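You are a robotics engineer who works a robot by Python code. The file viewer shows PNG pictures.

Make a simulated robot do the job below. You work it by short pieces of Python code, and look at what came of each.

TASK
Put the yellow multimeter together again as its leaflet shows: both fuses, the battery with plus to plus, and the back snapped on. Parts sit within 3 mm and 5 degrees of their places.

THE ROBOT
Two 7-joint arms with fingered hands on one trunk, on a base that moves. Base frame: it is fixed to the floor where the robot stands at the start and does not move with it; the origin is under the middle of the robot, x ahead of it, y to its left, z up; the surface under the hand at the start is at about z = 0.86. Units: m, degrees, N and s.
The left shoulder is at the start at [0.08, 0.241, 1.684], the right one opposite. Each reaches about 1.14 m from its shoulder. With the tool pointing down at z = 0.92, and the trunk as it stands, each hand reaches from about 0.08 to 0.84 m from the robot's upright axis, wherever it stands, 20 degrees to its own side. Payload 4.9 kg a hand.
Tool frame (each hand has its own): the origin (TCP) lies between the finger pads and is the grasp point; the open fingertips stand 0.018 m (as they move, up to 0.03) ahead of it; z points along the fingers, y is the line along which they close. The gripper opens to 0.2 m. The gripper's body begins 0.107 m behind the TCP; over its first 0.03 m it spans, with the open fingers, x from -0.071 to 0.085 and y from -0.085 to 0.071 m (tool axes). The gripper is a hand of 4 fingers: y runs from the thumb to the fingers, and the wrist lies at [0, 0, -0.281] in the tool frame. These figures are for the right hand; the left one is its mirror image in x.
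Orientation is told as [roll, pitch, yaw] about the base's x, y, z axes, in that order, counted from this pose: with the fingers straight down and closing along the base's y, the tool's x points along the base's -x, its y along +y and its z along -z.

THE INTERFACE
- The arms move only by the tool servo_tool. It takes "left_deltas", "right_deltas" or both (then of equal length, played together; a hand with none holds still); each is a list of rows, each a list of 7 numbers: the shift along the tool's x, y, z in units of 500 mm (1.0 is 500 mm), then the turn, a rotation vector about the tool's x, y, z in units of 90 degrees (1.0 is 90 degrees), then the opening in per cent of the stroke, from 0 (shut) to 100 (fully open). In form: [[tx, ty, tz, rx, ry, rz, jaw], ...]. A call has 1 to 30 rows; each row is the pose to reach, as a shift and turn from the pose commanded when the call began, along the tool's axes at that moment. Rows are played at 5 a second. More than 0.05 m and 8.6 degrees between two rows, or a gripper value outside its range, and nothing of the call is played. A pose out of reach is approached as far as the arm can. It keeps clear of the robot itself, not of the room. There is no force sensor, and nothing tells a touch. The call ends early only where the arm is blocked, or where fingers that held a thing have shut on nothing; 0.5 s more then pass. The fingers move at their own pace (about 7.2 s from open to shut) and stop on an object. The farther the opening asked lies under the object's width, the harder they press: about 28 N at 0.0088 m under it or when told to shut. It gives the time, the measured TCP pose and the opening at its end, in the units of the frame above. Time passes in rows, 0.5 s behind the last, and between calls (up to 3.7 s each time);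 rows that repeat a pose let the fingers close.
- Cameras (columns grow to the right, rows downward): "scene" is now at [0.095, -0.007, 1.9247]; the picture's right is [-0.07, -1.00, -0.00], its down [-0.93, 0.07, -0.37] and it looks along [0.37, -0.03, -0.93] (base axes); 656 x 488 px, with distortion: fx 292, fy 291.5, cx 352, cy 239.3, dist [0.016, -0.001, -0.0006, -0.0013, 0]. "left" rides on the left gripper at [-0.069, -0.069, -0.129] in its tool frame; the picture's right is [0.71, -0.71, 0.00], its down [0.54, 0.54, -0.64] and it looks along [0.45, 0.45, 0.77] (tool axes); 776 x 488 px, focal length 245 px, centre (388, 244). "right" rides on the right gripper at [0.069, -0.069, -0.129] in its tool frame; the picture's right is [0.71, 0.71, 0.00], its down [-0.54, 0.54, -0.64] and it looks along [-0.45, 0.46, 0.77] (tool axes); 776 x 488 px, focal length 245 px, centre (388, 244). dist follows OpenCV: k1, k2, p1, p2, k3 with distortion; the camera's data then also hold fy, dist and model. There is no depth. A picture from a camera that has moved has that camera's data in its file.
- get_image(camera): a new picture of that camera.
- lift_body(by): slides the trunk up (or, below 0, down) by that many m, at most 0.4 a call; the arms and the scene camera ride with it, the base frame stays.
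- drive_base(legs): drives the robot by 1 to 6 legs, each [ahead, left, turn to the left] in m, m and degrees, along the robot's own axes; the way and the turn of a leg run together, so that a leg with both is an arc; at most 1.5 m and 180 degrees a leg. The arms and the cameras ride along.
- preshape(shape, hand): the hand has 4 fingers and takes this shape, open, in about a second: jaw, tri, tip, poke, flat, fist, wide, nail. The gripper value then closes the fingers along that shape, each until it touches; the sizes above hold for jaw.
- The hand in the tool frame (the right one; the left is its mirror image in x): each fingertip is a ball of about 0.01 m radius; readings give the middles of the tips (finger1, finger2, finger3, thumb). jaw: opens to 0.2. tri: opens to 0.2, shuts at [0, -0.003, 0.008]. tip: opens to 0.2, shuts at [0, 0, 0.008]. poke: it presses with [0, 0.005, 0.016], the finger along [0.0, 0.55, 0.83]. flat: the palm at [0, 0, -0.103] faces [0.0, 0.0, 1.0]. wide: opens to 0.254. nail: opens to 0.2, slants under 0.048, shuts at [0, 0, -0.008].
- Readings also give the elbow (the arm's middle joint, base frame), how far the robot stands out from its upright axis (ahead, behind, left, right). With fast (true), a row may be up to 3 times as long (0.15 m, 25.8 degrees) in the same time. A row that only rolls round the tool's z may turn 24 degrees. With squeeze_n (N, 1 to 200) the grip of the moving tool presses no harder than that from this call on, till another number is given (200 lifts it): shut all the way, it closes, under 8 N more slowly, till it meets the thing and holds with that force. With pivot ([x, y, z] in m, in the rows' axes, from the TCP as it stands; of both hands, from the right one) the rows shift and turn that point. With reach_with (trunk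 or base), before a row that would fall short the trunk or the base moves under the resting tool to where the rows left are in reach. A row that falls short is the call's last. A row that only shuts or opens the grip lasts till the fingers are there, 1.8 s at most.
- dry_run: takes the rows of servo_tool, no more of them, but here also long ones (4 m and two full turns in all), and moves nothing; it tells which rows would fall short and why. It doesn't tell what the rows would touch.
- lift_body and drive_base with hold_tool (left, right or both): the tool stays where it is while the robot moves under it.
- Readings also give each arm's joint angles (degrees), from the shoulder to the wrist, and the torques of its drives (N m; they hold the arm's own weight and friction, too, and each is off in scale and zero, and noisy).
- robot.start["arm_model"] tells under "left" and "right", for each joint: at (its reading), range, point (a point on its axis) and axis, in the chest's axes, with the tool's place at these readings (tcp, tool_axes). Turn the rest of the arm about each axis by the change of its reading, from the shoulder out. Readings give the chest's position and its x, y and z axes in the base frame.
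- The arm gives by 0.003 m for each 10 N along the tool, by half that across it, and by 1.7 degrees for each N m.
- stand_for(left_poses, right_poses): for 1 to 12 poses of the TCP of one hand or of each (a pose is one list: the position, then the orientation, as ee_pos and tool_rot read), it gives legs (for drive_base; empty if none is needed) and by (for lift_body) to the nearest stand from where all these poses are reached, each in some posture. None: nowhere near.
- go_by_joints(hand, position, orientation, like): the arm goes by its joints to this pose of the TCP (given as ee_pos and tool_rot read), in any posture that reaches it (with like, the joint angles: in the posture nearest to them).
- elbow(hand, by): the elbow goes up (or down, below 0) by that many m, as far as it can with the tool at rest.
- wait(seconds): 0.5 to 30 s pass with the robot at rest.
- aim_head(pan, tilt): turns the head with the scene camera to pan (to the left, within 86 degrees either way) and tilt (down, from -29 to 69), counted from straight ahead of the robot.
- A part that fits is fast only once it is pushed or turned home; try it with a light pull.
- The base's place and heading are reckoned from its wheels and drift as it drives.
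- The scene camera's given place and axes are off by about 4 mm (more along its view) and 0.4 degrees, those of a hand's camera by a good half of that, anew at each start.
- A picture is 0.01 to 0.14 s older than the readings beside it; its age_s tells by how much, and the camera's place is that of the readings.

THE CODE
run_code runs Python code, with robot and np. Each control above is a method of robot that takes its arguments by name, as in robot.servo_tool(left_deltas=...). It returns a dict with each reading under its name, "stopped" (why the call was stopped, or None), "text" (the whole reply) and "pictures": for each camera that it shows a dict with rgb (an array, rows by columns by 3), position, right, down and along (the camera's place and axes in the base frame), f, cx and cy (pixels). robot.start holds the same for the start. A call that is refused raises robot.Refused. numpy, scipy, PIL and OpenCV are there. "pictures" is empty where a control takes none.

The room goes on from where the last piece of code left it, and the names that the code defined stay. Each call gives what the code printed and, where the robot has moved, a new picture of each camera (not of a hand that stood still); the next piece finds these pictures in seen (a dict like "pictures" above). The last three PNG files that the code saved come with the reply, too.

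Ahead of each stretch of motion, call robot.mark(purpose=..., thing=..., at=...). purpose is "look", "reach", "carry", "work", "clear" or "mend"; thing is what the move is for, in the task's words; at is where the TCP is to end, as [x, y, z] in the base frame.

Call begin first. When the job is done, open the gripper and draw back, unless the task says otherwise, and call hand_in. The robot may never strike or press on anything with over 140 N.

Request:
begin()

```text
The code runs in /workdir/runs/start0.
time_s: 0.0
left_ee_pos: [0.6518, 0.2162, 1.1208]
left_tool_rot: [0.1, 0.1, -0.1]
left_width: 0.1999
left_shape: jaw
left_fingertips: [[-0.1103, 0.0001, 0.0082], [0.0003, 0.1101, 0.0082], [0.1105, -0.0003, 0.0078], [0.0001, -0.1104, 0.008]]
left_joint angles: [-2.4, 17.5, 0.0, 97.1, 0.0, -114.4, 92.4]
left_joint torques: [-1.69, 23.91, 3.0, 14.13, -0.09, 0.07, -0.32]
left_elbow: [0.2539, 0.2334, 1.2716]
right_ee_pos: [0.6135, -0.3673, 1.1737]
right_tool_rot: [0.1, 0.0, 0.1]
right_width: 0.1999
right_shape: jaw
right_fingertips: [[0.1087, -0.0002, 0.0088], [-0.0008, 0.1087, 0.0075], [-0.1093, 0.0002, 0.0075], [0.0001, -0.1096, 0.0082]]
right_joint angles: [62.2, 84.1, -115.0, 105.4, 76.7, -67.7, -42.8]
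right_joint torques: [0.04, 22.4, 20.75, 2.2, -0.27, 0.04, 0.55]
right_elbow: [0.3213, -0.6144, 1.6202]
trunk travel left (down, up): [-0.702, 0.138]
robot x, y, heading: [-0.0026, -0.0015, 0.1]
stands out: [0.772, 0.3, 0.337, 0.701]
chest position: [0.0071, -0.0026, 1.6846]
chest axes: [[1.0, 0.0, -0.0042], [0.0, 1.0, 0.0015], [0.0042, -0.0015, 1.0]]
head pan, tilt: [-4.2, 68.2]
at 0 s; pictures: scene, right, left
```

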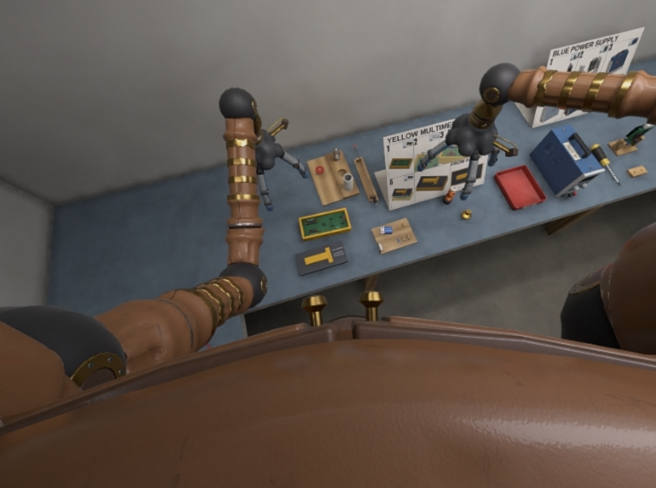

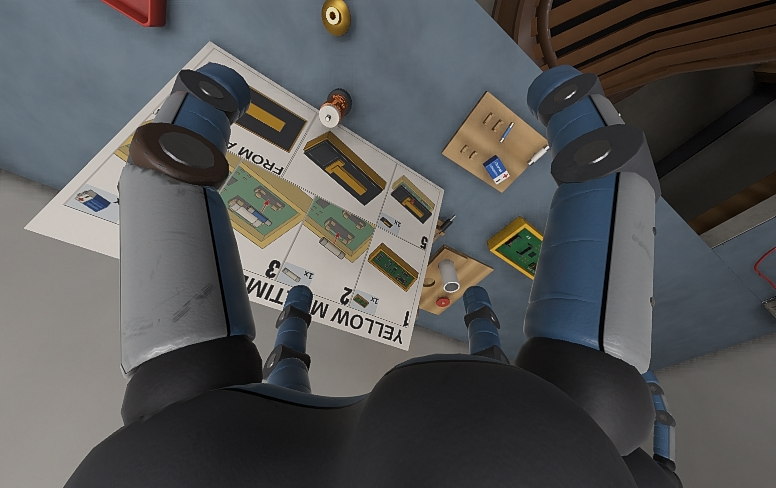

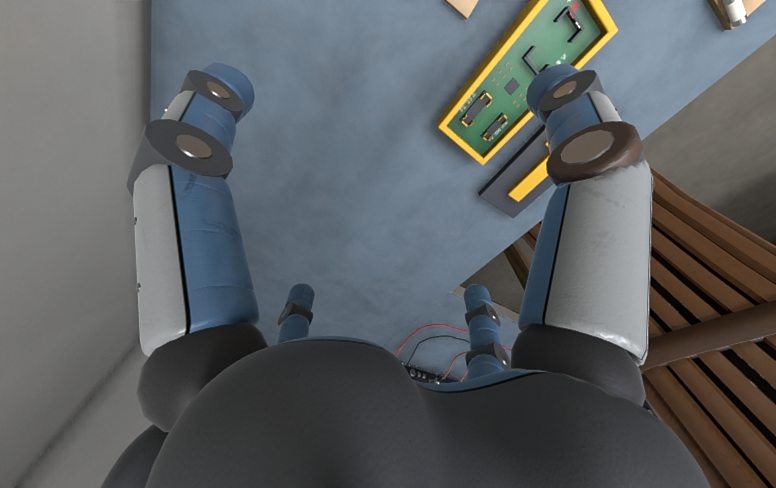

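```python
from PIL import Image
import cv2
print(robot.start.keys())
P=robot.start['pictures']
for k,v in P.items():
    print(k,{a:(b if a!='rgb' else b.shape) for a,b in v.items()})
def crop(pic,box,s,name,rot=0):
    im=Image.fromarray(pic['rgb']).crop(box)
    im=im.resize((int(im.width*s),int(im.height*s)),Image.BICUBIC)
    if rot: im=im.rotate(rot,expand=True)
    im.save(name)
crop(P['scene'],(280,110,520,290),5,'a.png')
crop(P['right'],(20,30,460,360),3,'b.png',180)
crop(P['left'],(420,0,640,230),4,'c.png')
print(robot.start['arm_model'])
```

```text
dict_keys(['stopped', 'text', 'time_s', 'left_ee_pos', 'left_tool_rot', 'left_width', 'left_shape', 'left_fingertips', 'left_joint angles', 'left_joint torques', 'left_elbow', 'right_ee_pos', 'right_tool_rot', 'right_width', 'right_shape', 'right_fingertips', 'right_joint angles', 'right_joint torques', 'right_elbow', 'trunk travel left (down, up)', 'robot x, y, heading', 'stands out', 'chest position', 'chest axes', 'head pan, tilt', 'pictures', 'arm_model'])
scene {'position': array([ 0.095 , -0.007 ,  1.9247]), 'right': array([-0.0734, -0.9973, -0.0012]), 'down': array([-0.9275,  0.0687, -0.3673]), 'along': array([ 0.3664, -0.0259, -0.9301]), 'f': 292.0, 'cx': 352.0, 'cy': 239.3, 'fy': 291.5, 'dist': array([ 0.016 , -0.001 , -0.0006, -0.0013,  0.    ]), 'model': 'radial', 'age_s': 0.026, 'rgb': (488, 656, 3)}
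right {'position': array([ 0.5436, -0.4369,  1.3025]), 'right': array([-7.075e-01,  7.067e-01,  6.000e-04]), 'down': array([0.5414, 0.5415, 0.6431]), 'along': array([ 0.4542,  0.4553, -0.7658]), 'f': 245.0, 'cx': 388.0, 'cy': 244.0, 'age_s': 0.027, 'rgb': (488, 776, 3)}
left {'position': array([0.72  , 0.1472, 1.2502]), 'right': array([-7.077e-01, -7.065e-01, -2.000e-04]), 'down': array([-0.5411,  0.5418,  0.6432]), 'along': array([-0.4543,  0.4553, -0.7657]), 'f': 245.0, 'cx': 388.0, 'cy': 244.0, 'age_s': 0.019, 'rgb': (488, 776, 3)}
{'left': {'at': [-2.4, 17.45, 0.04, 97.08, -0.03, -114.37, 92.36], 'range': [[-107.0, 107.0], [-66.0, 124.0], [-147.0, 147.0], [2.0, 147.0], [-164.0, 164.0], [-115.0, 115.0], [-172.0, 172.0]], 'point': [[0.0725, 0.2436, 0.1104], [0.073, 0.2434, 0.0001], [0.1137, 0.2415, -0.1277], [0.2482, 0.2356, -0.4133], [0.3853, 0.2299, -0.3956], [0.64, 0.2196, -0.2779], [0.6405, 0.2195, -0.3479]], 'axis': [[-0.0042, 0.0015, 1.0], [-0.0418, -0.9991, 0.0013], [-0.3037, 0.0139, 0.9527], [-0.0412, -0.9992, 0.0015], [-0.9072, 0.0368, -0.4191], [-0.041, -0.9992, 0.001], [-0.0072, 0.0013, 1.0]], 'slides': [False, False, False, False, False, False, False], 'tcp': [0.642, 0.2193, -0.5586], 'tool_axes': [[-1.0, -0.0002, -0.0072], [-0.0002, 1.0, -0.0013], [0.0072, -0.0013, -1.0]]}, 'right': {'at': [62.23, 84.11, -114.98, 105.43, 76.66, -67.71, -42.83], 'range': [[-107.0, 107.0], [-66.0, 124.0], [-147.0, 147.0], [2.0, 147.0], [-164.0, 164.0], [-115.0, 115.0], [-172.0, 172.0]], 'point': [[0.0725, -0.2383, 0.1111], [0.0729, -0.2385, 0.0008], [0.1352, -0.3566, -0.0125], [0.3128, -0.6131, -0.0609], [0.4234, -0.5536, -0.1192], [0.6008, -0.3634, -0.2247], [0.6014, -0.3636, -0.2947]], 'axis': [[0.0042, -0.0015, -1.0], [-0.8849, -0.4659, -0.003], [0.4638, -0.8803, -0.0994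], [0.4132, 0.1157, 0.9033], [0.632, 0.6777, -0.3759], [0.7333, -0.6799, 0.0071], [0.0076, -0.0022, -1.0]], 'slides': [False, False, False, False, False, False, False], 'tcp': [0.603, -0.364, -0.5054], 'tool_axes': [[-1.0, 0.0001, -0.0076], [0.0001, 1.0, -0.0022], [0.0076, -0.0022, -1.0]]}}
at 0 s; pictures: a.png, b.png, c.png
```

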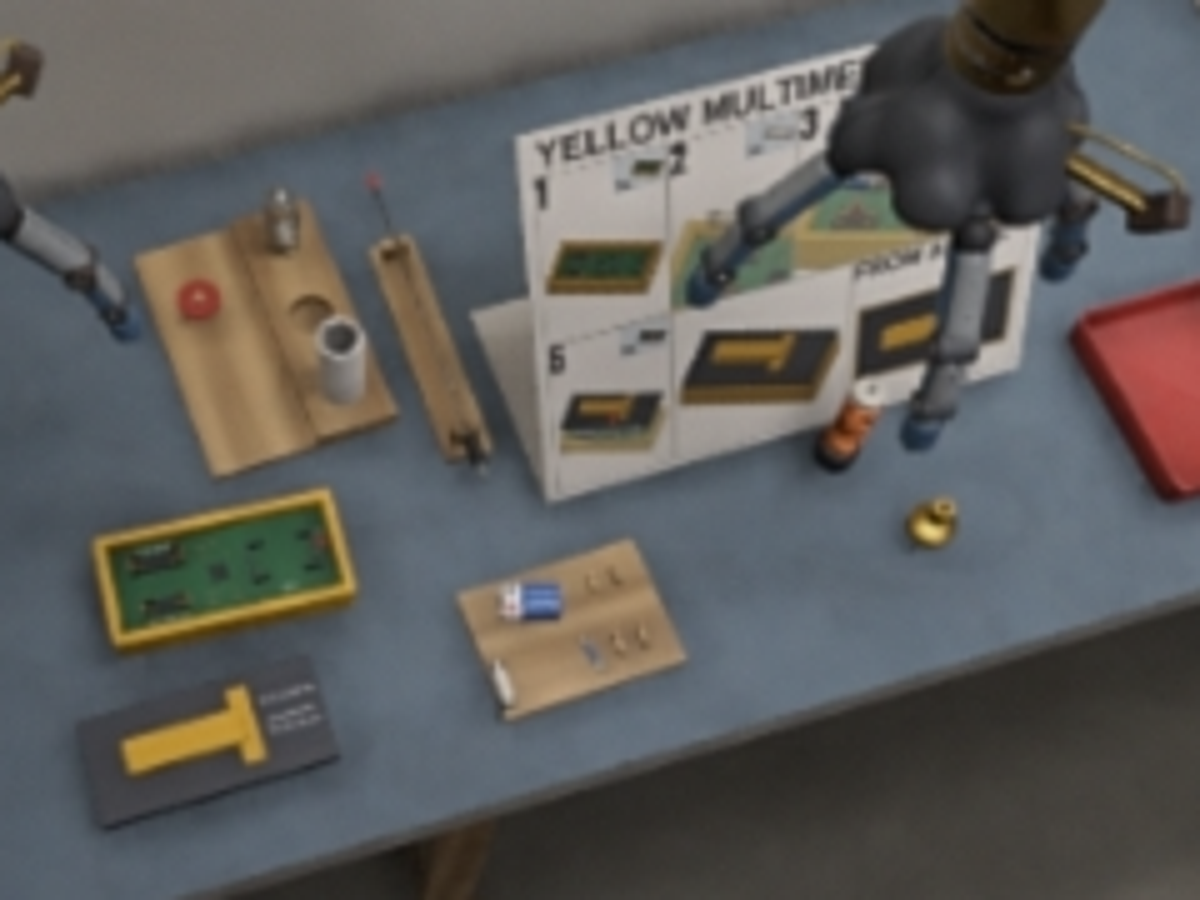

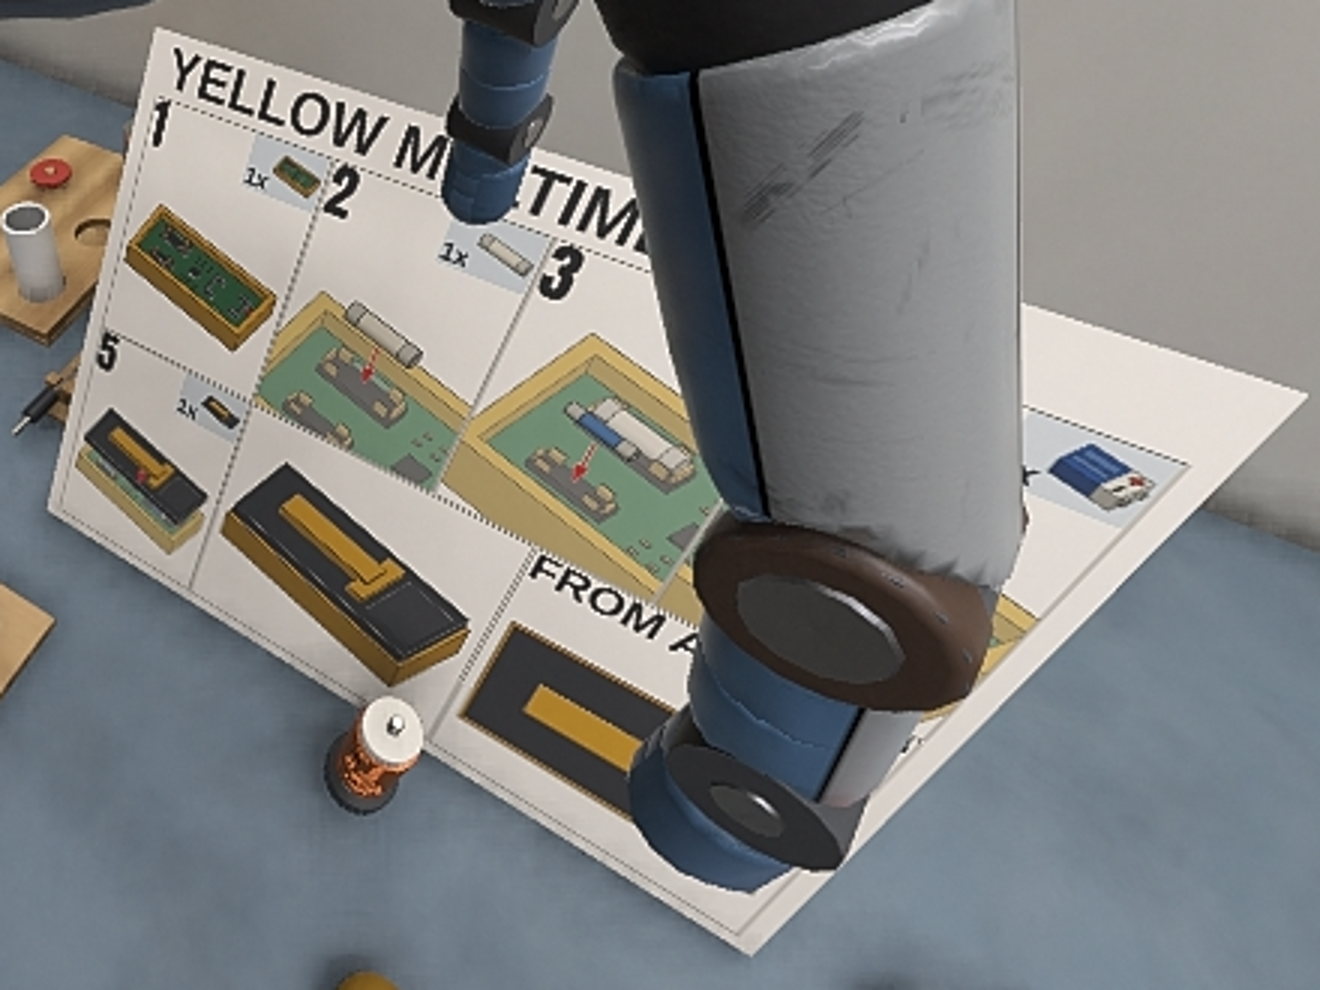

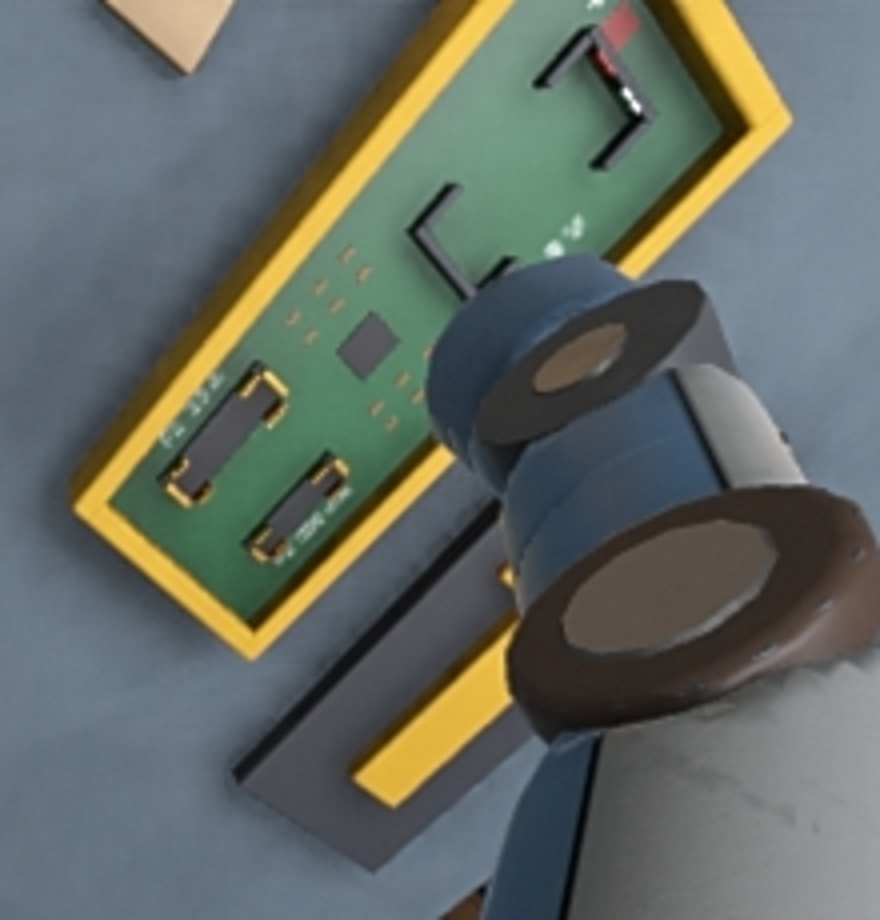

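```python
from scipy.spatial.transform import Rotation as Rot
def ray(pic,u,v):
    if 'dist' in pic and pic.get('dist') is not None:
        K=np.array([[pic['f'],0,pic['cx']],[0,pic.get('fy',pic['f']),pic['cy']],[0,0,1]])
        x,y=cv2.undistortPoints(np.array([[[u,v]]],float),K,np.array(pic['dist']))[0,0]
    else:
        x=(u-pic['cx'])/pic['f'];y=(v-pic['cy'])/pic['f']
    d=pic['along']+x*pic['right']+y*pic['down']
    return np.array(pic['position']),d/np.linalg.norm(d)
def onz(pic,u,v,z):
    o,d=ray(pic,u,v); return o+d*(z-o[2])/d[2]
def proj(pic,p):
    p=np.atleast_2d(p)-pic['position']
    x=p@pic['right']/(p@pic['along']); y=p@pic['down']/(p@pic['along'])
    if pic.get('dist') is not None:
        k1,k2,p1,p2,k3=pic['dist']; r2=x*x+y*y
        f=1+k1*r2+k2*r2**2+k3*r2**3
        x,y=x*f+2*p1*x*y+p2*(r2+2*x*x), y*f+p1*(r2+2*y*y)+2*p2*x*y
    return np.stack([x*pic['f']+pic['cx'],y*pic.get('fy',pic['f'])+pic['cy']],-1)
def tri(*obs):
    A=np.zeros((3,3));b=np.zeros(3);R=[]
    for pic,u,v in obs:
        o,d=ray(pic,u,v);M=np.eye(3)-np.outer(d,d);A+=M;b+=M@o;R.append((o,M))
    p=np.linalg.solve(A,b)
    return p,[round(float(np.linalg.norm(M@(p-o)))*1000,1) for o,M in R]
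def ortho(pic,c,half,z,res=0.00025,name=None,grid=0.01,ang=0):
    # top-down view: up = +x(rot by ang), left = +y
    hx,hy=(half,half) if np.isscalar(half) else half
    n=int(2*hx/res);m=int(2*hy/res)
    a=hx-(np.arange(n)+.5)*res; b=hy-(np.arange(m)+.5)*res
    A,B=np.meshgrid(a,b,indexing='ij')
    ca,sa=np.cos(np.radians(ang)),np.sin(np.radians(ang))
    X=c[0]+ca*A-sa*B;Y=c[1]+sa*A+ca*B
    uv=proj(pic,np.stack([X.ravel(),Y.ravel(),np.full(X.size,z)],-1)).reshape(n,m,2).astype(np.float32)
    im=cv2.remap(pic['rgb'],uv[...,0],uv[...,1],cv2.INTER_CUBIC)
    raw=im.copy()
    if grid:
        ov=im.copy()
        for k in range(-int(hx/grid),int(hx/grid)+1):
            r=int(round((hx-k*grid)/res-.5)); cv2.line(ov,(0,r),(m,r),(255,255,255) if k else (255,0,0),1); cv2.putText(im,str(int(round(k*grid*1000))),(2,r-2),0,0.4,(255,0,255),1);cv2.putText(ov,str(int(round(k*grid*1000))),(2,r-2),0,0.4,(255,0,255),1)
        for k in range(-int(hy/grid),int(hy/grid)+1):
            r=int(round((hy-k*grid)/res-.5)); cv2.line(ov,(r,0),(r,n),(255,255,255) if k else (255,0,0),1); cv2.putText(im,str(int(round(k*grid*1000))),(r+2,12),0,0.4,(255,0,255),1);cv2.putText(ov,str(int(round(k*grid*1000))),(r+2,12),0,0.4,(255,0,255),1)
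        im=cv2.addWeighted(im,0.7,ov,0.3,0)
    if name: Image.fromarray(im).save(name)
    return raw
np.set_printoptions(precision=4,suppress=True,linewidth=150)
crop(P['right'],(430,80,570,290),6,'a.png')
crop(P['scene'],(285,195,425,285),9,'b.png')
crop(P['scene'],(500,10,656,220),5,'c.png')
S=P['scene'];L=P['left'];Rr=P['right']
print(tri((S,280+93/5,110+541/5),(L,420+73/4,510/4)))
print(tri((S,280+116/5,110+647/5),(L,420+251/4,660/4)))
print(tri((S,280+357/5,110+590/5),(L,420+793/4,120/4)))
print(tri((S,280+631/5,110+538/5),(Rr,441,153)))
print(tri((S,280+687/5,110+657/5),(Rr,487,91)))
```

```text
(array([0.6057, 0.1653, 0.8924]), [0.5, 0.5])
(array([0.5156, 0.1496, 0.8907]), [0.3, 0.3])
(array([ 0.5472, -0.0361,  0.8948]), [0.8, 0.8])
(array([ 0.5877, -0.2603,  0.868 ]), [0.9, 0.9])
(array([ 0.4816, -0.288 ,  0.8724]), [0.7, 0.7])
at 0 s; pictures: a.png, b.png, c.png
```

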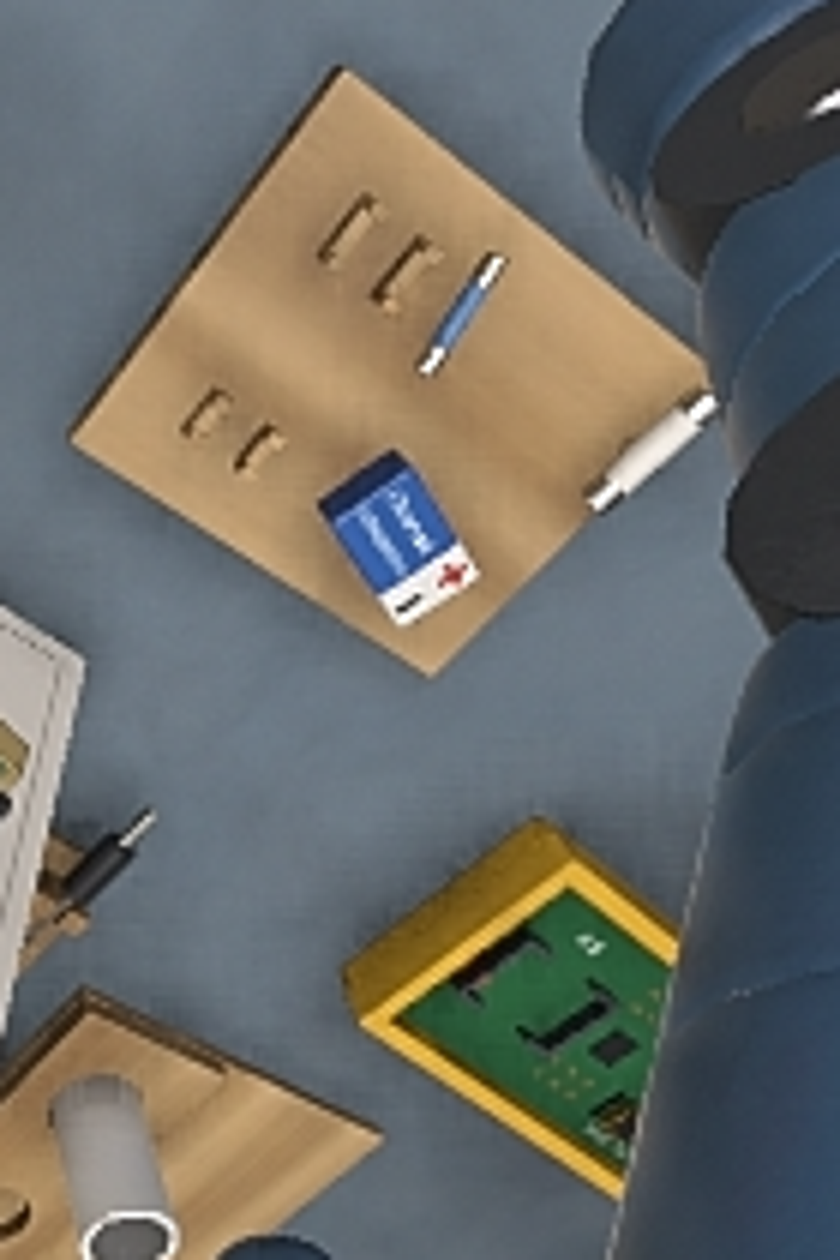

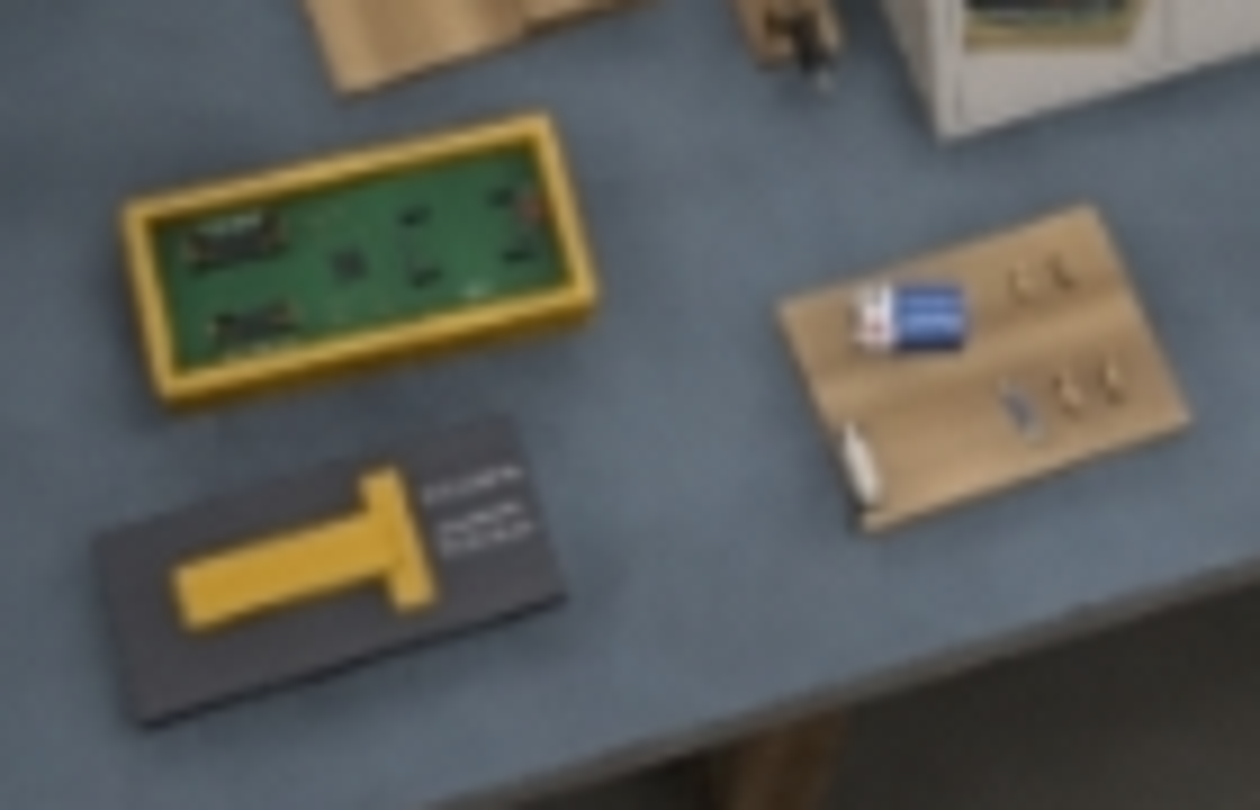

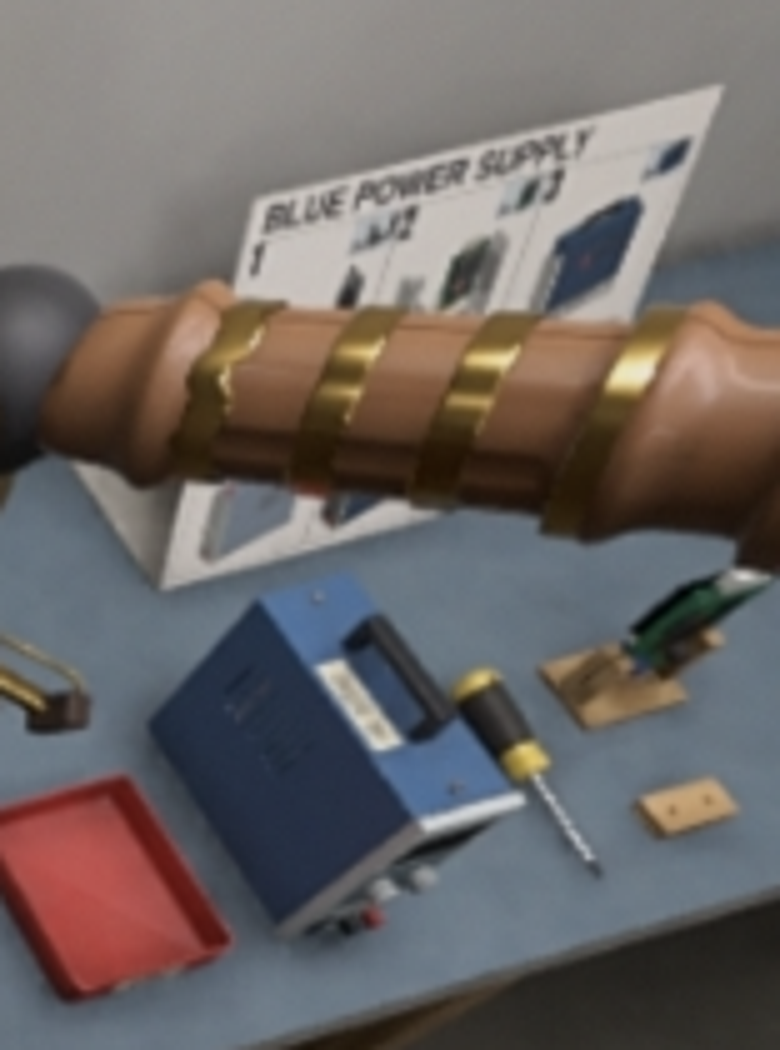

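```python
ortho(Rr,(0.52,-0.2),(0.09,0.11),0.875,0.0002,'a.png')
ortho(L,(0.53,0.06),(0.13,0.13),0.875,0.00025,'b.png')
ortho(S,(0.6,-0.15),(0.3,0.45),0.87,0.0007,'c.png',grid=0.05)
print(tri((S,280+518/5,110+135/5),(Rr,460-155/3,360-27/3)))
print(tri((S,280+548/5,110+503/5),(Rr,460-48/3,360-512/3)))
print(tri((S,280+1020/5,110+370/5),(Rr,460-750/3,360-957/3)))
```

```text
(array([ 0.7742, -0.1639,  1.1265]), [0.8, 0.8])
(array([ 0.6263, -0.198 ,  0.8647]), [0.1, 0.1])
(array([ 0.7155, -0.6039,  0.8735]), [0.5, 0.5])
at 0 s; pictures: a.png, b.png, c.png
```

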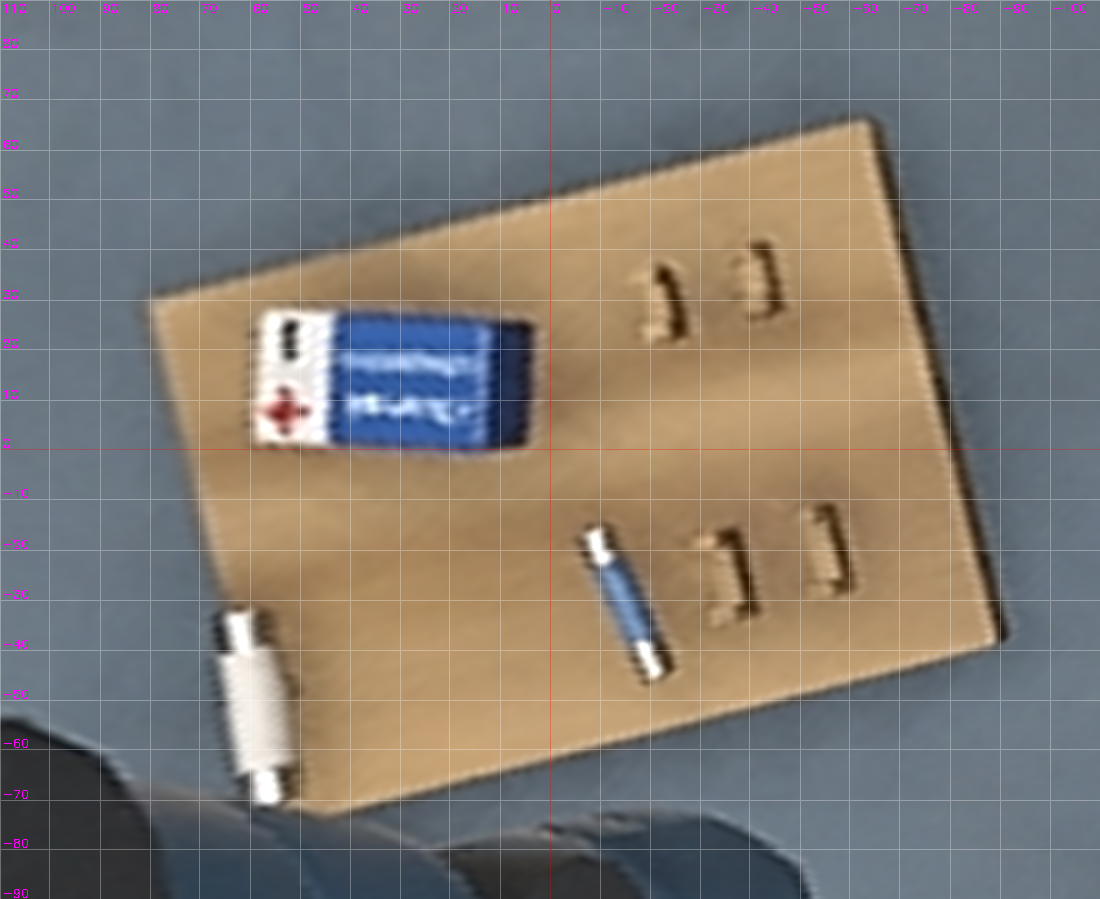

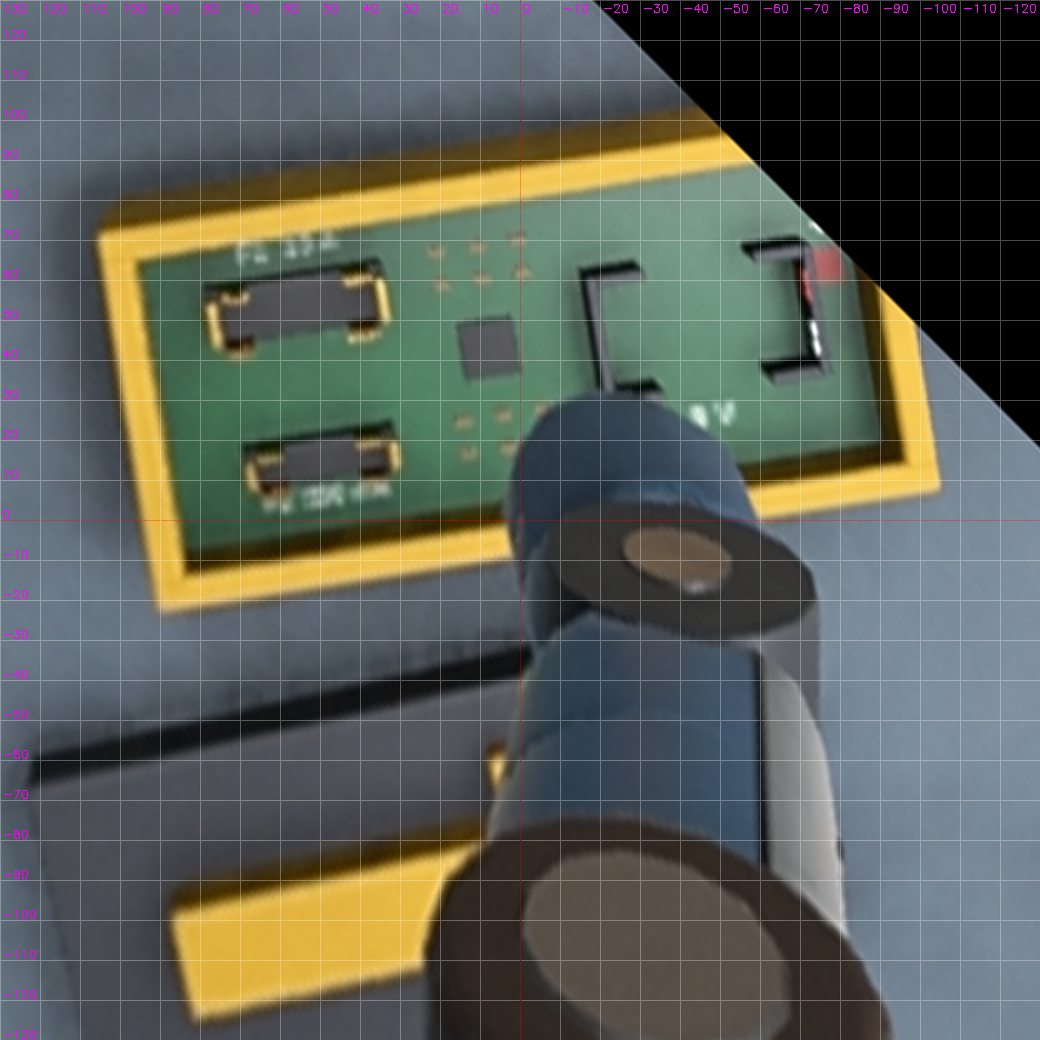

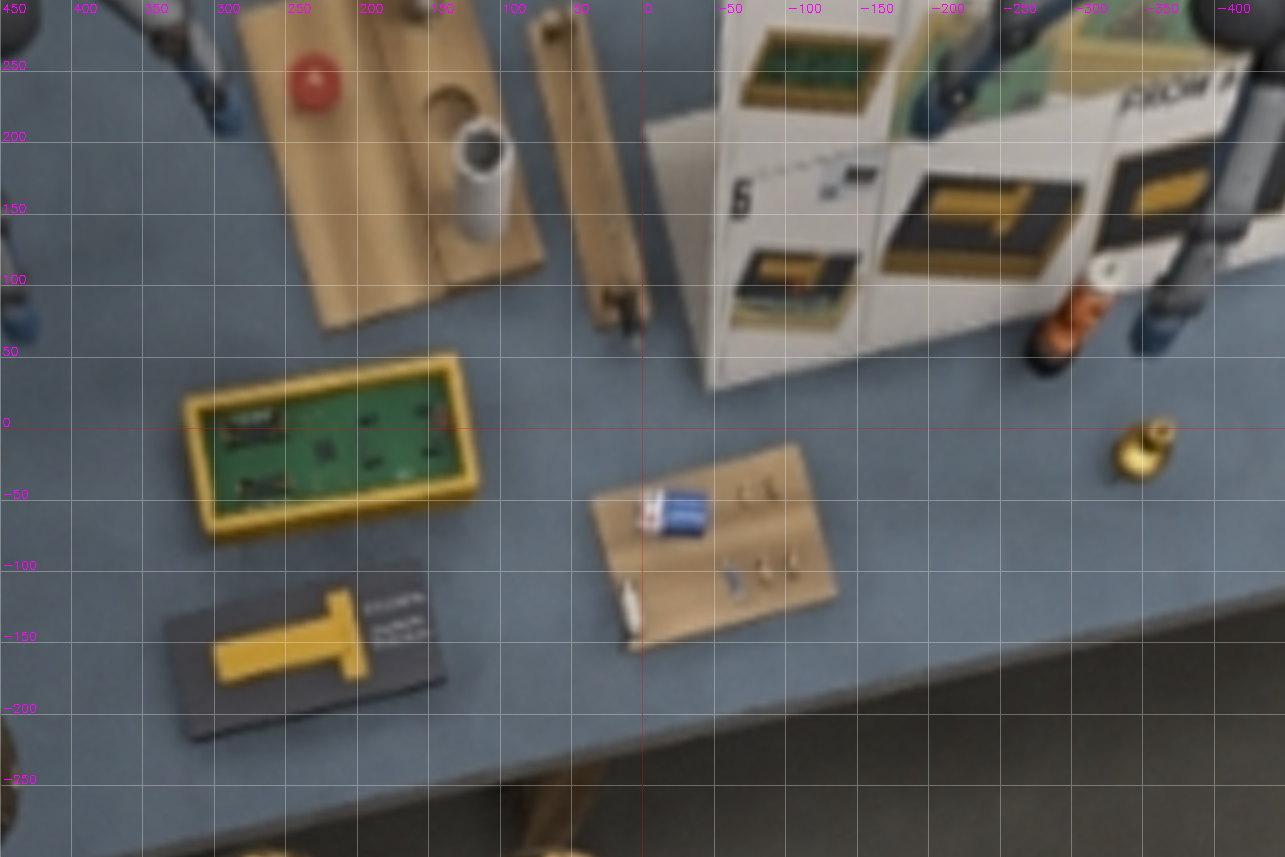

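```python
def grab(cam,n=4):
    ps=[robot.get_image(camera=cam)['pictures'][cam] for _ in range(n)]
    p=dict(ps[-1]); p['rgb']=np.mean([q['rgb'].astype(float) for q in ps],0).round().astype(np.uint8)
    return p
r=robot.get_image(camera='left'); print(r['text'])
L0=grab('left');R0=grab('right');S0=grab('scene')
print(np.abs(L0['rgb'].astype(float)-L['rgb']).mean())
def zoom(pic,box,s,name,step=10,pts=None):
    x0,y0,x1,y1=box
    im=cv2.resize(pic['rgb'][y0:y1,x0:x1],None,fx=s,fy=s,interpolation=cv2.INTER_CUBIC)
    for u in range((x0//step+1)*step,x1,step):
        X=int((u-x0+.5)*s); cv2.line(im,(X,0),(X,8),(255,0,255),1); cv2.putText(im,str(u),(X-12,20),0,0.4,(255,0,255),1)
        for v in range((y0//step+1)*step,y1,step):
            Y=int((v-y0+.5)*s); cv2.circle(im,(X,Y),1,(255,0,255),-1)
    for v in range((y0//step+1)*step,y1,step):
        Y=int((v-y0+.5)*s); cv2.line(im,(0,Y),(8,Y),(255,0,255),1); cv2.putText(im,str(v),(10,Y+4),0,0.4,(255,0,255),1)
    if pts is not None:
        for pl in pts:
            uv=(proj(pic,np.array(pl))-[x0-.5,y0-.5])*s
            if len(uv)==1: cv2.drawMarker(im,tuple(int(round(a)) for a in uv[0]),(255,0,0),cv2.MARKER_CROSS,9,1)
            else: cv2.polylines(im,[(uv*16).round().astype(np.int32)],False,(255,0,0),1,cv2.LINE_AA,4)
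    Image.fromarray(im).save(name)
zoom(L0,(430,60,550,175),9,'a.png')
zoom(R0,(478,208,548,288),13,'b.png')
zoom(S0,(292,200,358,282),13,'c.png')
```

```text
taken
0.6709489958312208
at 0 s; pictures: a.png, b.png, c.png
```

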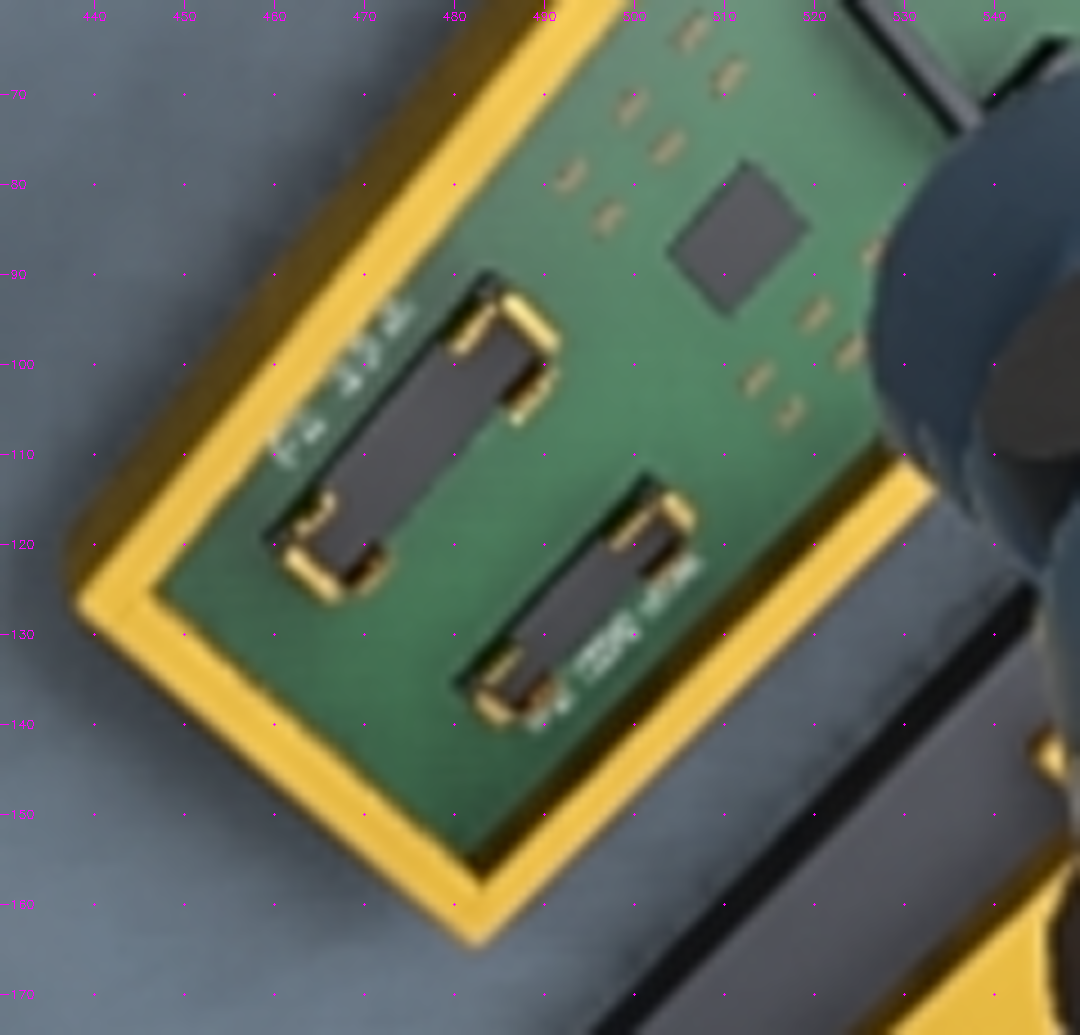

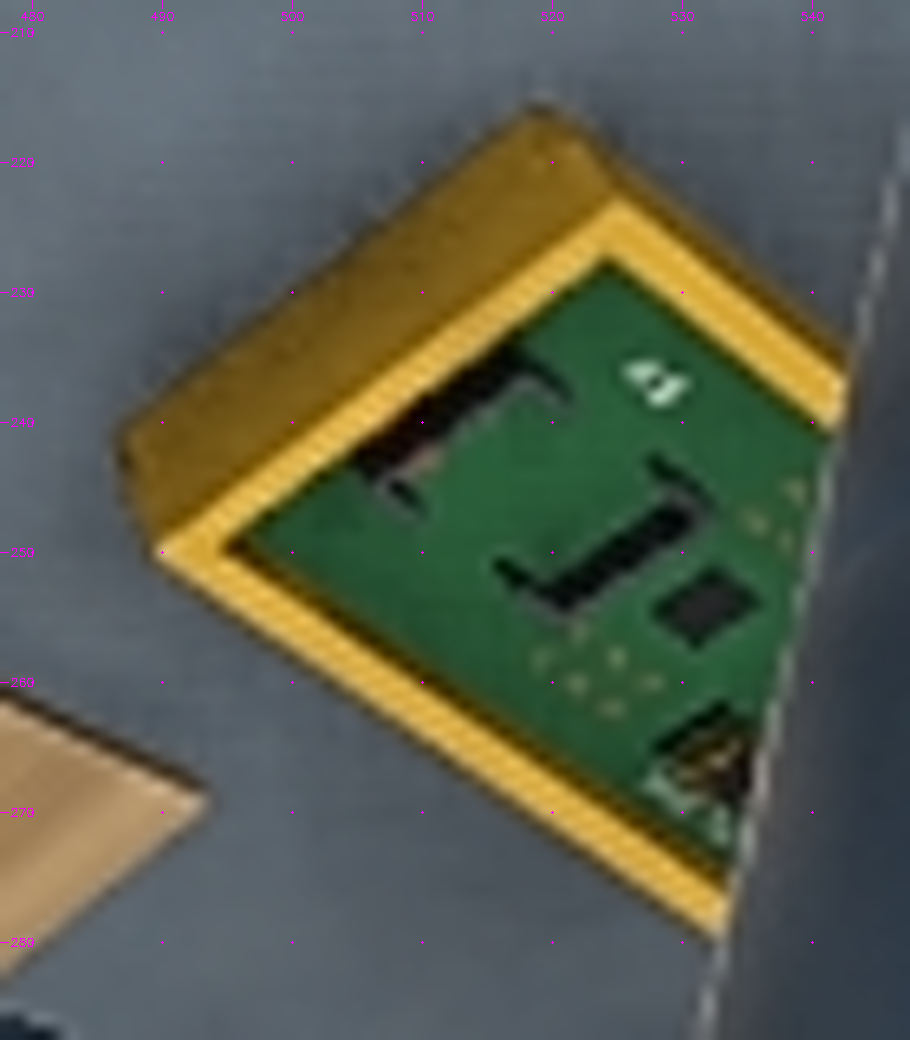

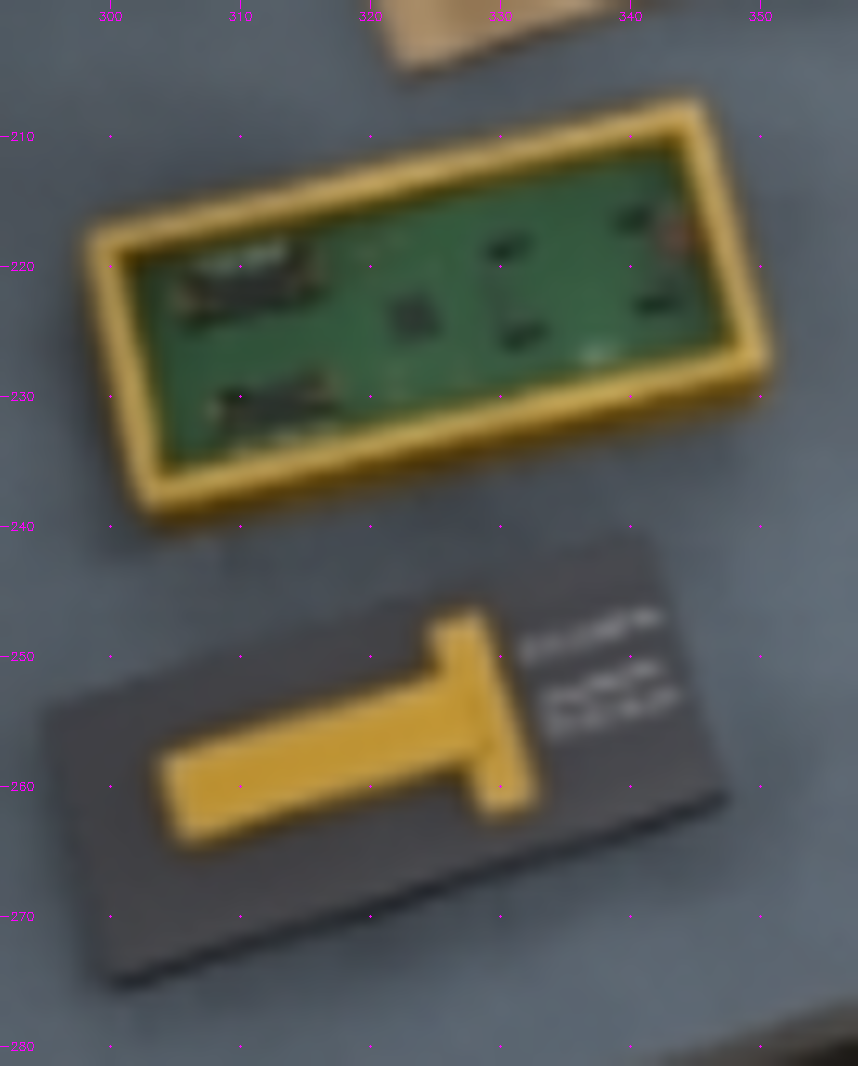

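```python
def zz(pic,box,s,X,Y): return (pic,box[0]+X/s-.5,box[1]+Y/s-.5)
l=lambda X,Y:zz(L0,(430,60),9,X,Y); r_=lambda X,Y:zz(R0,(478,208),13,X,Y); s_=lambda X,Y:zz(S0,(292,200),13,X,Y)
l4=lambda X,Y:zz(L0,(420,0),4,X,Y)
print('chip',tri(l(737,238),r_(706,606)),tri(l(737,238),r_(706,606),s_(414,318)))
print('rim corner near right',tri(l4(793,120),r_(620,196)),tri(l4(793,120),r_(620,196),s_(775,370)))
print('rim inner',tri(l4(748,124),r_(607,257)))
print('dot',tri(l(570,177),r_(612,708)))
print('batt holder top corner',tri(l4(413,234),r_(565,620)))
print('back corner',tri(l4(373,872),s_(105,985)),tri(l4(235,782),s_(40,712)))
print('stand corner',tri(l4(394,808),s_(180,847)),tri(l4(353,777),s_(158,757)))
print('base corner',onz(*r_(540,100),0.86),onz(*r_(112,445),0.86))
for z in (0.892,):
  print([onz(*q,z) for q in (l(73,603),l(476,950),l4(793,120),r_(620,196),r_(150,552))])
print([onz(*q,0.87) for q in (s_(105,985),s_(40,712),s_(650,532),s_(730,792))])
```

```text
chip (array([0.5776, 0.0694, 0.8838]), [0.8, 0.8]) (array([0.5777, 0.0701, 0.8837]), [1.0, 1.0, 1.0])
rim corner near right (array([ 0.548 , -0.036 ,  0.8932]), [1.0, 1.0]) (array([ 0.5482, -0.0359,  0.8934]), [1.1, 1.0, 0.3])
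rim inner (array([ 0.5553, -0.0268,  0.8935]), [0.4, 0.4])
dot (array([0.6007, 0.0822, 0.8835]), [1.0, 1.0])
batt holder top corner (array([0.5963, 0.0479, 0.8896]), [0.7, 0.7])
back corner (array([0.3805, 0.1652, 0.8754]), [1.4, 1.4]) (array([0.4643, 0.1845, 0.8734]), [0.8, 0.8])
stand corner (array([0.4158, 0.1423, 0.8877]), [0.8, 0.8]) (array([0.4427, 0.1477, 0.8893]), [1.0, 1.0])
base corner [ 0.55  -0.032  0.86 ] [ 0.6387 -0.0163  0.86  ]
[array([0.6073, 0.1647, 0.892 ]), array([0.5166, 0.1503, 0.892 ]), array([ 0.5464, -0.0365,  0.892 ]), array([ 0.5489, -0.0354,  0.892 ]), array([ 0.6397, -0.0209,  0.892 ])]
[array([0.3818, 0.1675, 0.87  ]), array([0.4654, 0.1859, 0.87  ]), array([0.5088, 0.0046, 0.87  ]), array([ 0.426 , -0.0137,  0.87  ])]
at 0 s; pictures: none, as the robot has not moved
```

```python
RZ0=np.diag([-1.,1,-1])
def Rof(rpy): return Rot.from_euler('xyz',rpy,degrees=True).as_matrix()@RZ0
def Ryaw(y): return Rof([0,0,y])
def row(p0,Ra,p,Rb,w):
    t=Ra.T@(np.array(p)-p0)/0.5
    rv=Rot.from_matrix(Ra.T@Rb).as_rotvec(degrees=True)/90
    return [*map(float,t),*map(float,rv),float(np.clip(w/0.2*100,0,100))]
p0=np.array(robot.start['left_ee_pos']);Ra=Ryaw(0)
def yrow(p,yaw):
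    t=Ra.T@(np.array(p)-p0)/0.5
    return [*map(float,t),0,0,-yaw/90,20]
seq=[((0.57,0.05,0.98),4),((0.469,-0.141,0.92),8),((0.469,-0.141,0.872),8),((0.5,-0.1,0.94),0),((0.587,0.117,0.93),-80.5),((0.587,0.117,0.89),-80.5),((0.587,0.117,0.93),-80.5),((0.489,-0.215,0.93),-154),((0.489,-0.215,0.872),-154),((0.489,-0.215,0.93),-154),((0.55,0.11,0.92),-80.5),((0.532,-0.17,0.94),-92),((0.532,-0.17,0.885),-92),((0.532,-0.17,0.94),-92),((0.585,0.02,0.94),-260.5),((0.445,0.086,0.92),-256.4)]
r=robot.dry_run(left_deltas=[yrow(*q) for q in seq]); print(r['text'])
r=robot.dry_run(left_deltas=[yrow(*q) for q in seq[:3]]); print(r)
```

```text
every row is in reach
left fingertips at the last pose, as now bent (base frame): [[0.417, 0.194, 0.913], [0.336, 0.061, 0.913], [0.469, -0.02, 0.912], [0.55, 0.113, 0.913]]
{'stopped': None, 'text': 'every row is in reach\nleft fingertips at the last pose, as now bent (base frame): [[0.576, -0.125, 0.864], [0.452, -0.031, 0.864], [0.358, -0.155, 0.864], [0.483, -0.249, 0.864]]', 'every row is in reach': '', 'left fingertips at the last pose, as now bent (base frame)': [[0.576, -0.125, 0.864], [0.452, -0.031, 0.864], [0.358, -0.155, 0.864], [0.483, -0.249, 0.864]], 'pictures': {}}
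at 0 s; pictures: scene
```

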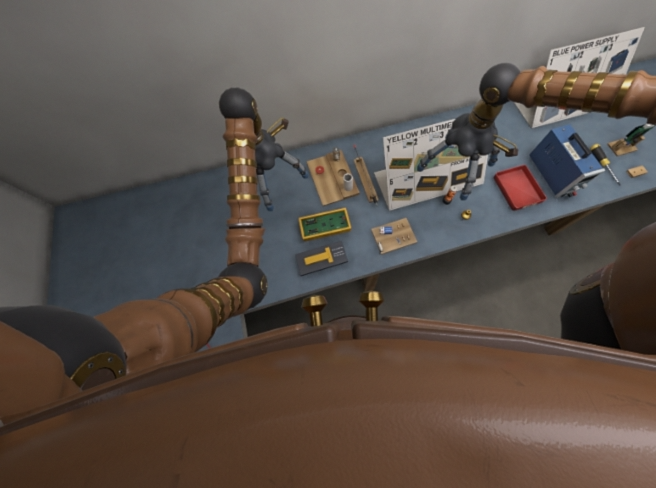

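```python
from scipy.interpolate import PchipInterpolator
cmd={'p':np.array(robot.start['left_ee_pos'],float),'R':Rof(robot.start['left_tool_rot']),'yaw':0.,'w':0.2}
LOG=[]
def show(r):
    print('t',r['time_s'],'stop',r['stopped'],'pos',r['left_ee_pos'],'rot',r['left_tool_rot'],'w',r['left_width'])
    print(' tips',r['left_fingertips']); print(' q',r['left_joint angles'],'tau',r['left_joint torques'],'chest',r['chest position'],'base',r['robot x, y, heading'])
def play(poses,**kw):
    rows=[row(cmd['p'],cmd['R'],p,Ryaw(y) if np.isscalar(y) else y,w) for p,y,w in poses]
    r=robot.servo_tool(left_deltas=rows,**kw)
    p,y,w=poses[-1]
    cmd.update(p=np.array(p,float),R=Ryaw(y) if np.isscalar(y) else y,w=w)
    if np.isscalar(y): cmd['yaw']=y
    LOG.append(r); show(r)
    if r['stopped']: print(r['text'])
    return r
def path(wps,w,vmax=0.035,amax=7.5,nmin=3):
    # wps: list of (pos,yaw); smooth curve with ease in and out
    X=np.array([[*cmd['p'],cmd['yaw']]]+[[*p,y] for p,y in wps],float)
    cost=lambda D:np.maximum(np.linalg.norm(D[:,:3],axis=1)/vmax,np.abs(D[:,3])/amax)
    s=np.r_[0,np.cumsum(cost(np.diff(X,axis=0)))]
    f=PchipInterpolator(s,X); D=f(np.linspace(0,s[-1],400)); s2=np.r_[0,np.cumsum(cost(np.diff(D,axis=0)))]
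    n=max(nmin,int(np.ceil(s2[-1]+2)))
    v=np.minimum(1,np.minimum(np.arange(n)+.8,n-np.arange(n)-.4)/2.5); u=np.cumsum(v)/v.sum()*s2[-1]
    Q=np.stack([np.interp(u,s2,D[:,k]) for k in range(4)],-1)
    return [(q[:3],q[3],w) for q in Q]
PICS={'L0':L0}
def snap(name):
    p=grab('left',3); p['read']={k:v for k,v in LOG[-1].items() if k!='pictures'}; PICS[name]=p; return p
robot.mark(purpose='reach',thing='big fuse',at=[0.469,-0.141,0.872])
r=robot.preshape(shape='nail',hand='left'); show(r)
r=play(path([((0.575,0.055,0.975),4)],0.03))
L1=snap('L1'); Image.fromarray(L1['rgb']).resize((1552,976),Image.BICUBIC).save('a.png')
```

```text
t 0.9 stop None pos [0.6521, 0.2161, 1.1212] rot [0.2, 0.1, -0.1] w 0.2
 tips [[-0.1434, -0.0001, -0.0116], [0.0003, 0.1101, 0.0082], [0.144, -0.0005, -0.0109], [0.0001, -0.1104, 0.008]]
 q [-2.4, 17.5, 0.0, 97.0, -0.1, -114.4, 92.4] tau [-1.37, 24.08, 3.09, 13.89, -0.13, 0.08, -0.33] chest [0.0071, -0.0025, 1.6846] base [-0.0026, -0.0015, 0.1]
t 4.0 stop None pos [0.5751, 0.0559, 0.9758] rot [-0.1, -0.2, 4.1] w 0.0304
 tips [[-0.142, 0.0002, -0.0098], [0.0006, 0.025, -0.008], [0.1425, 0.0001, -0.0103], [-0.0005, -0.0257, -0.008]]
 q [-15.8, 8.5, -5.5, 88.7, 0.8, -96.7, 115.4] tau [-1.79, 20.09, 3.07, 14.49, -0.18, 0.14, -0.34] chest [0.0065, -0.0036, 1.6833] base [-0.0026, -0.0015, 0.1]
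at 4 s; pictures: scene, left, a.png
```

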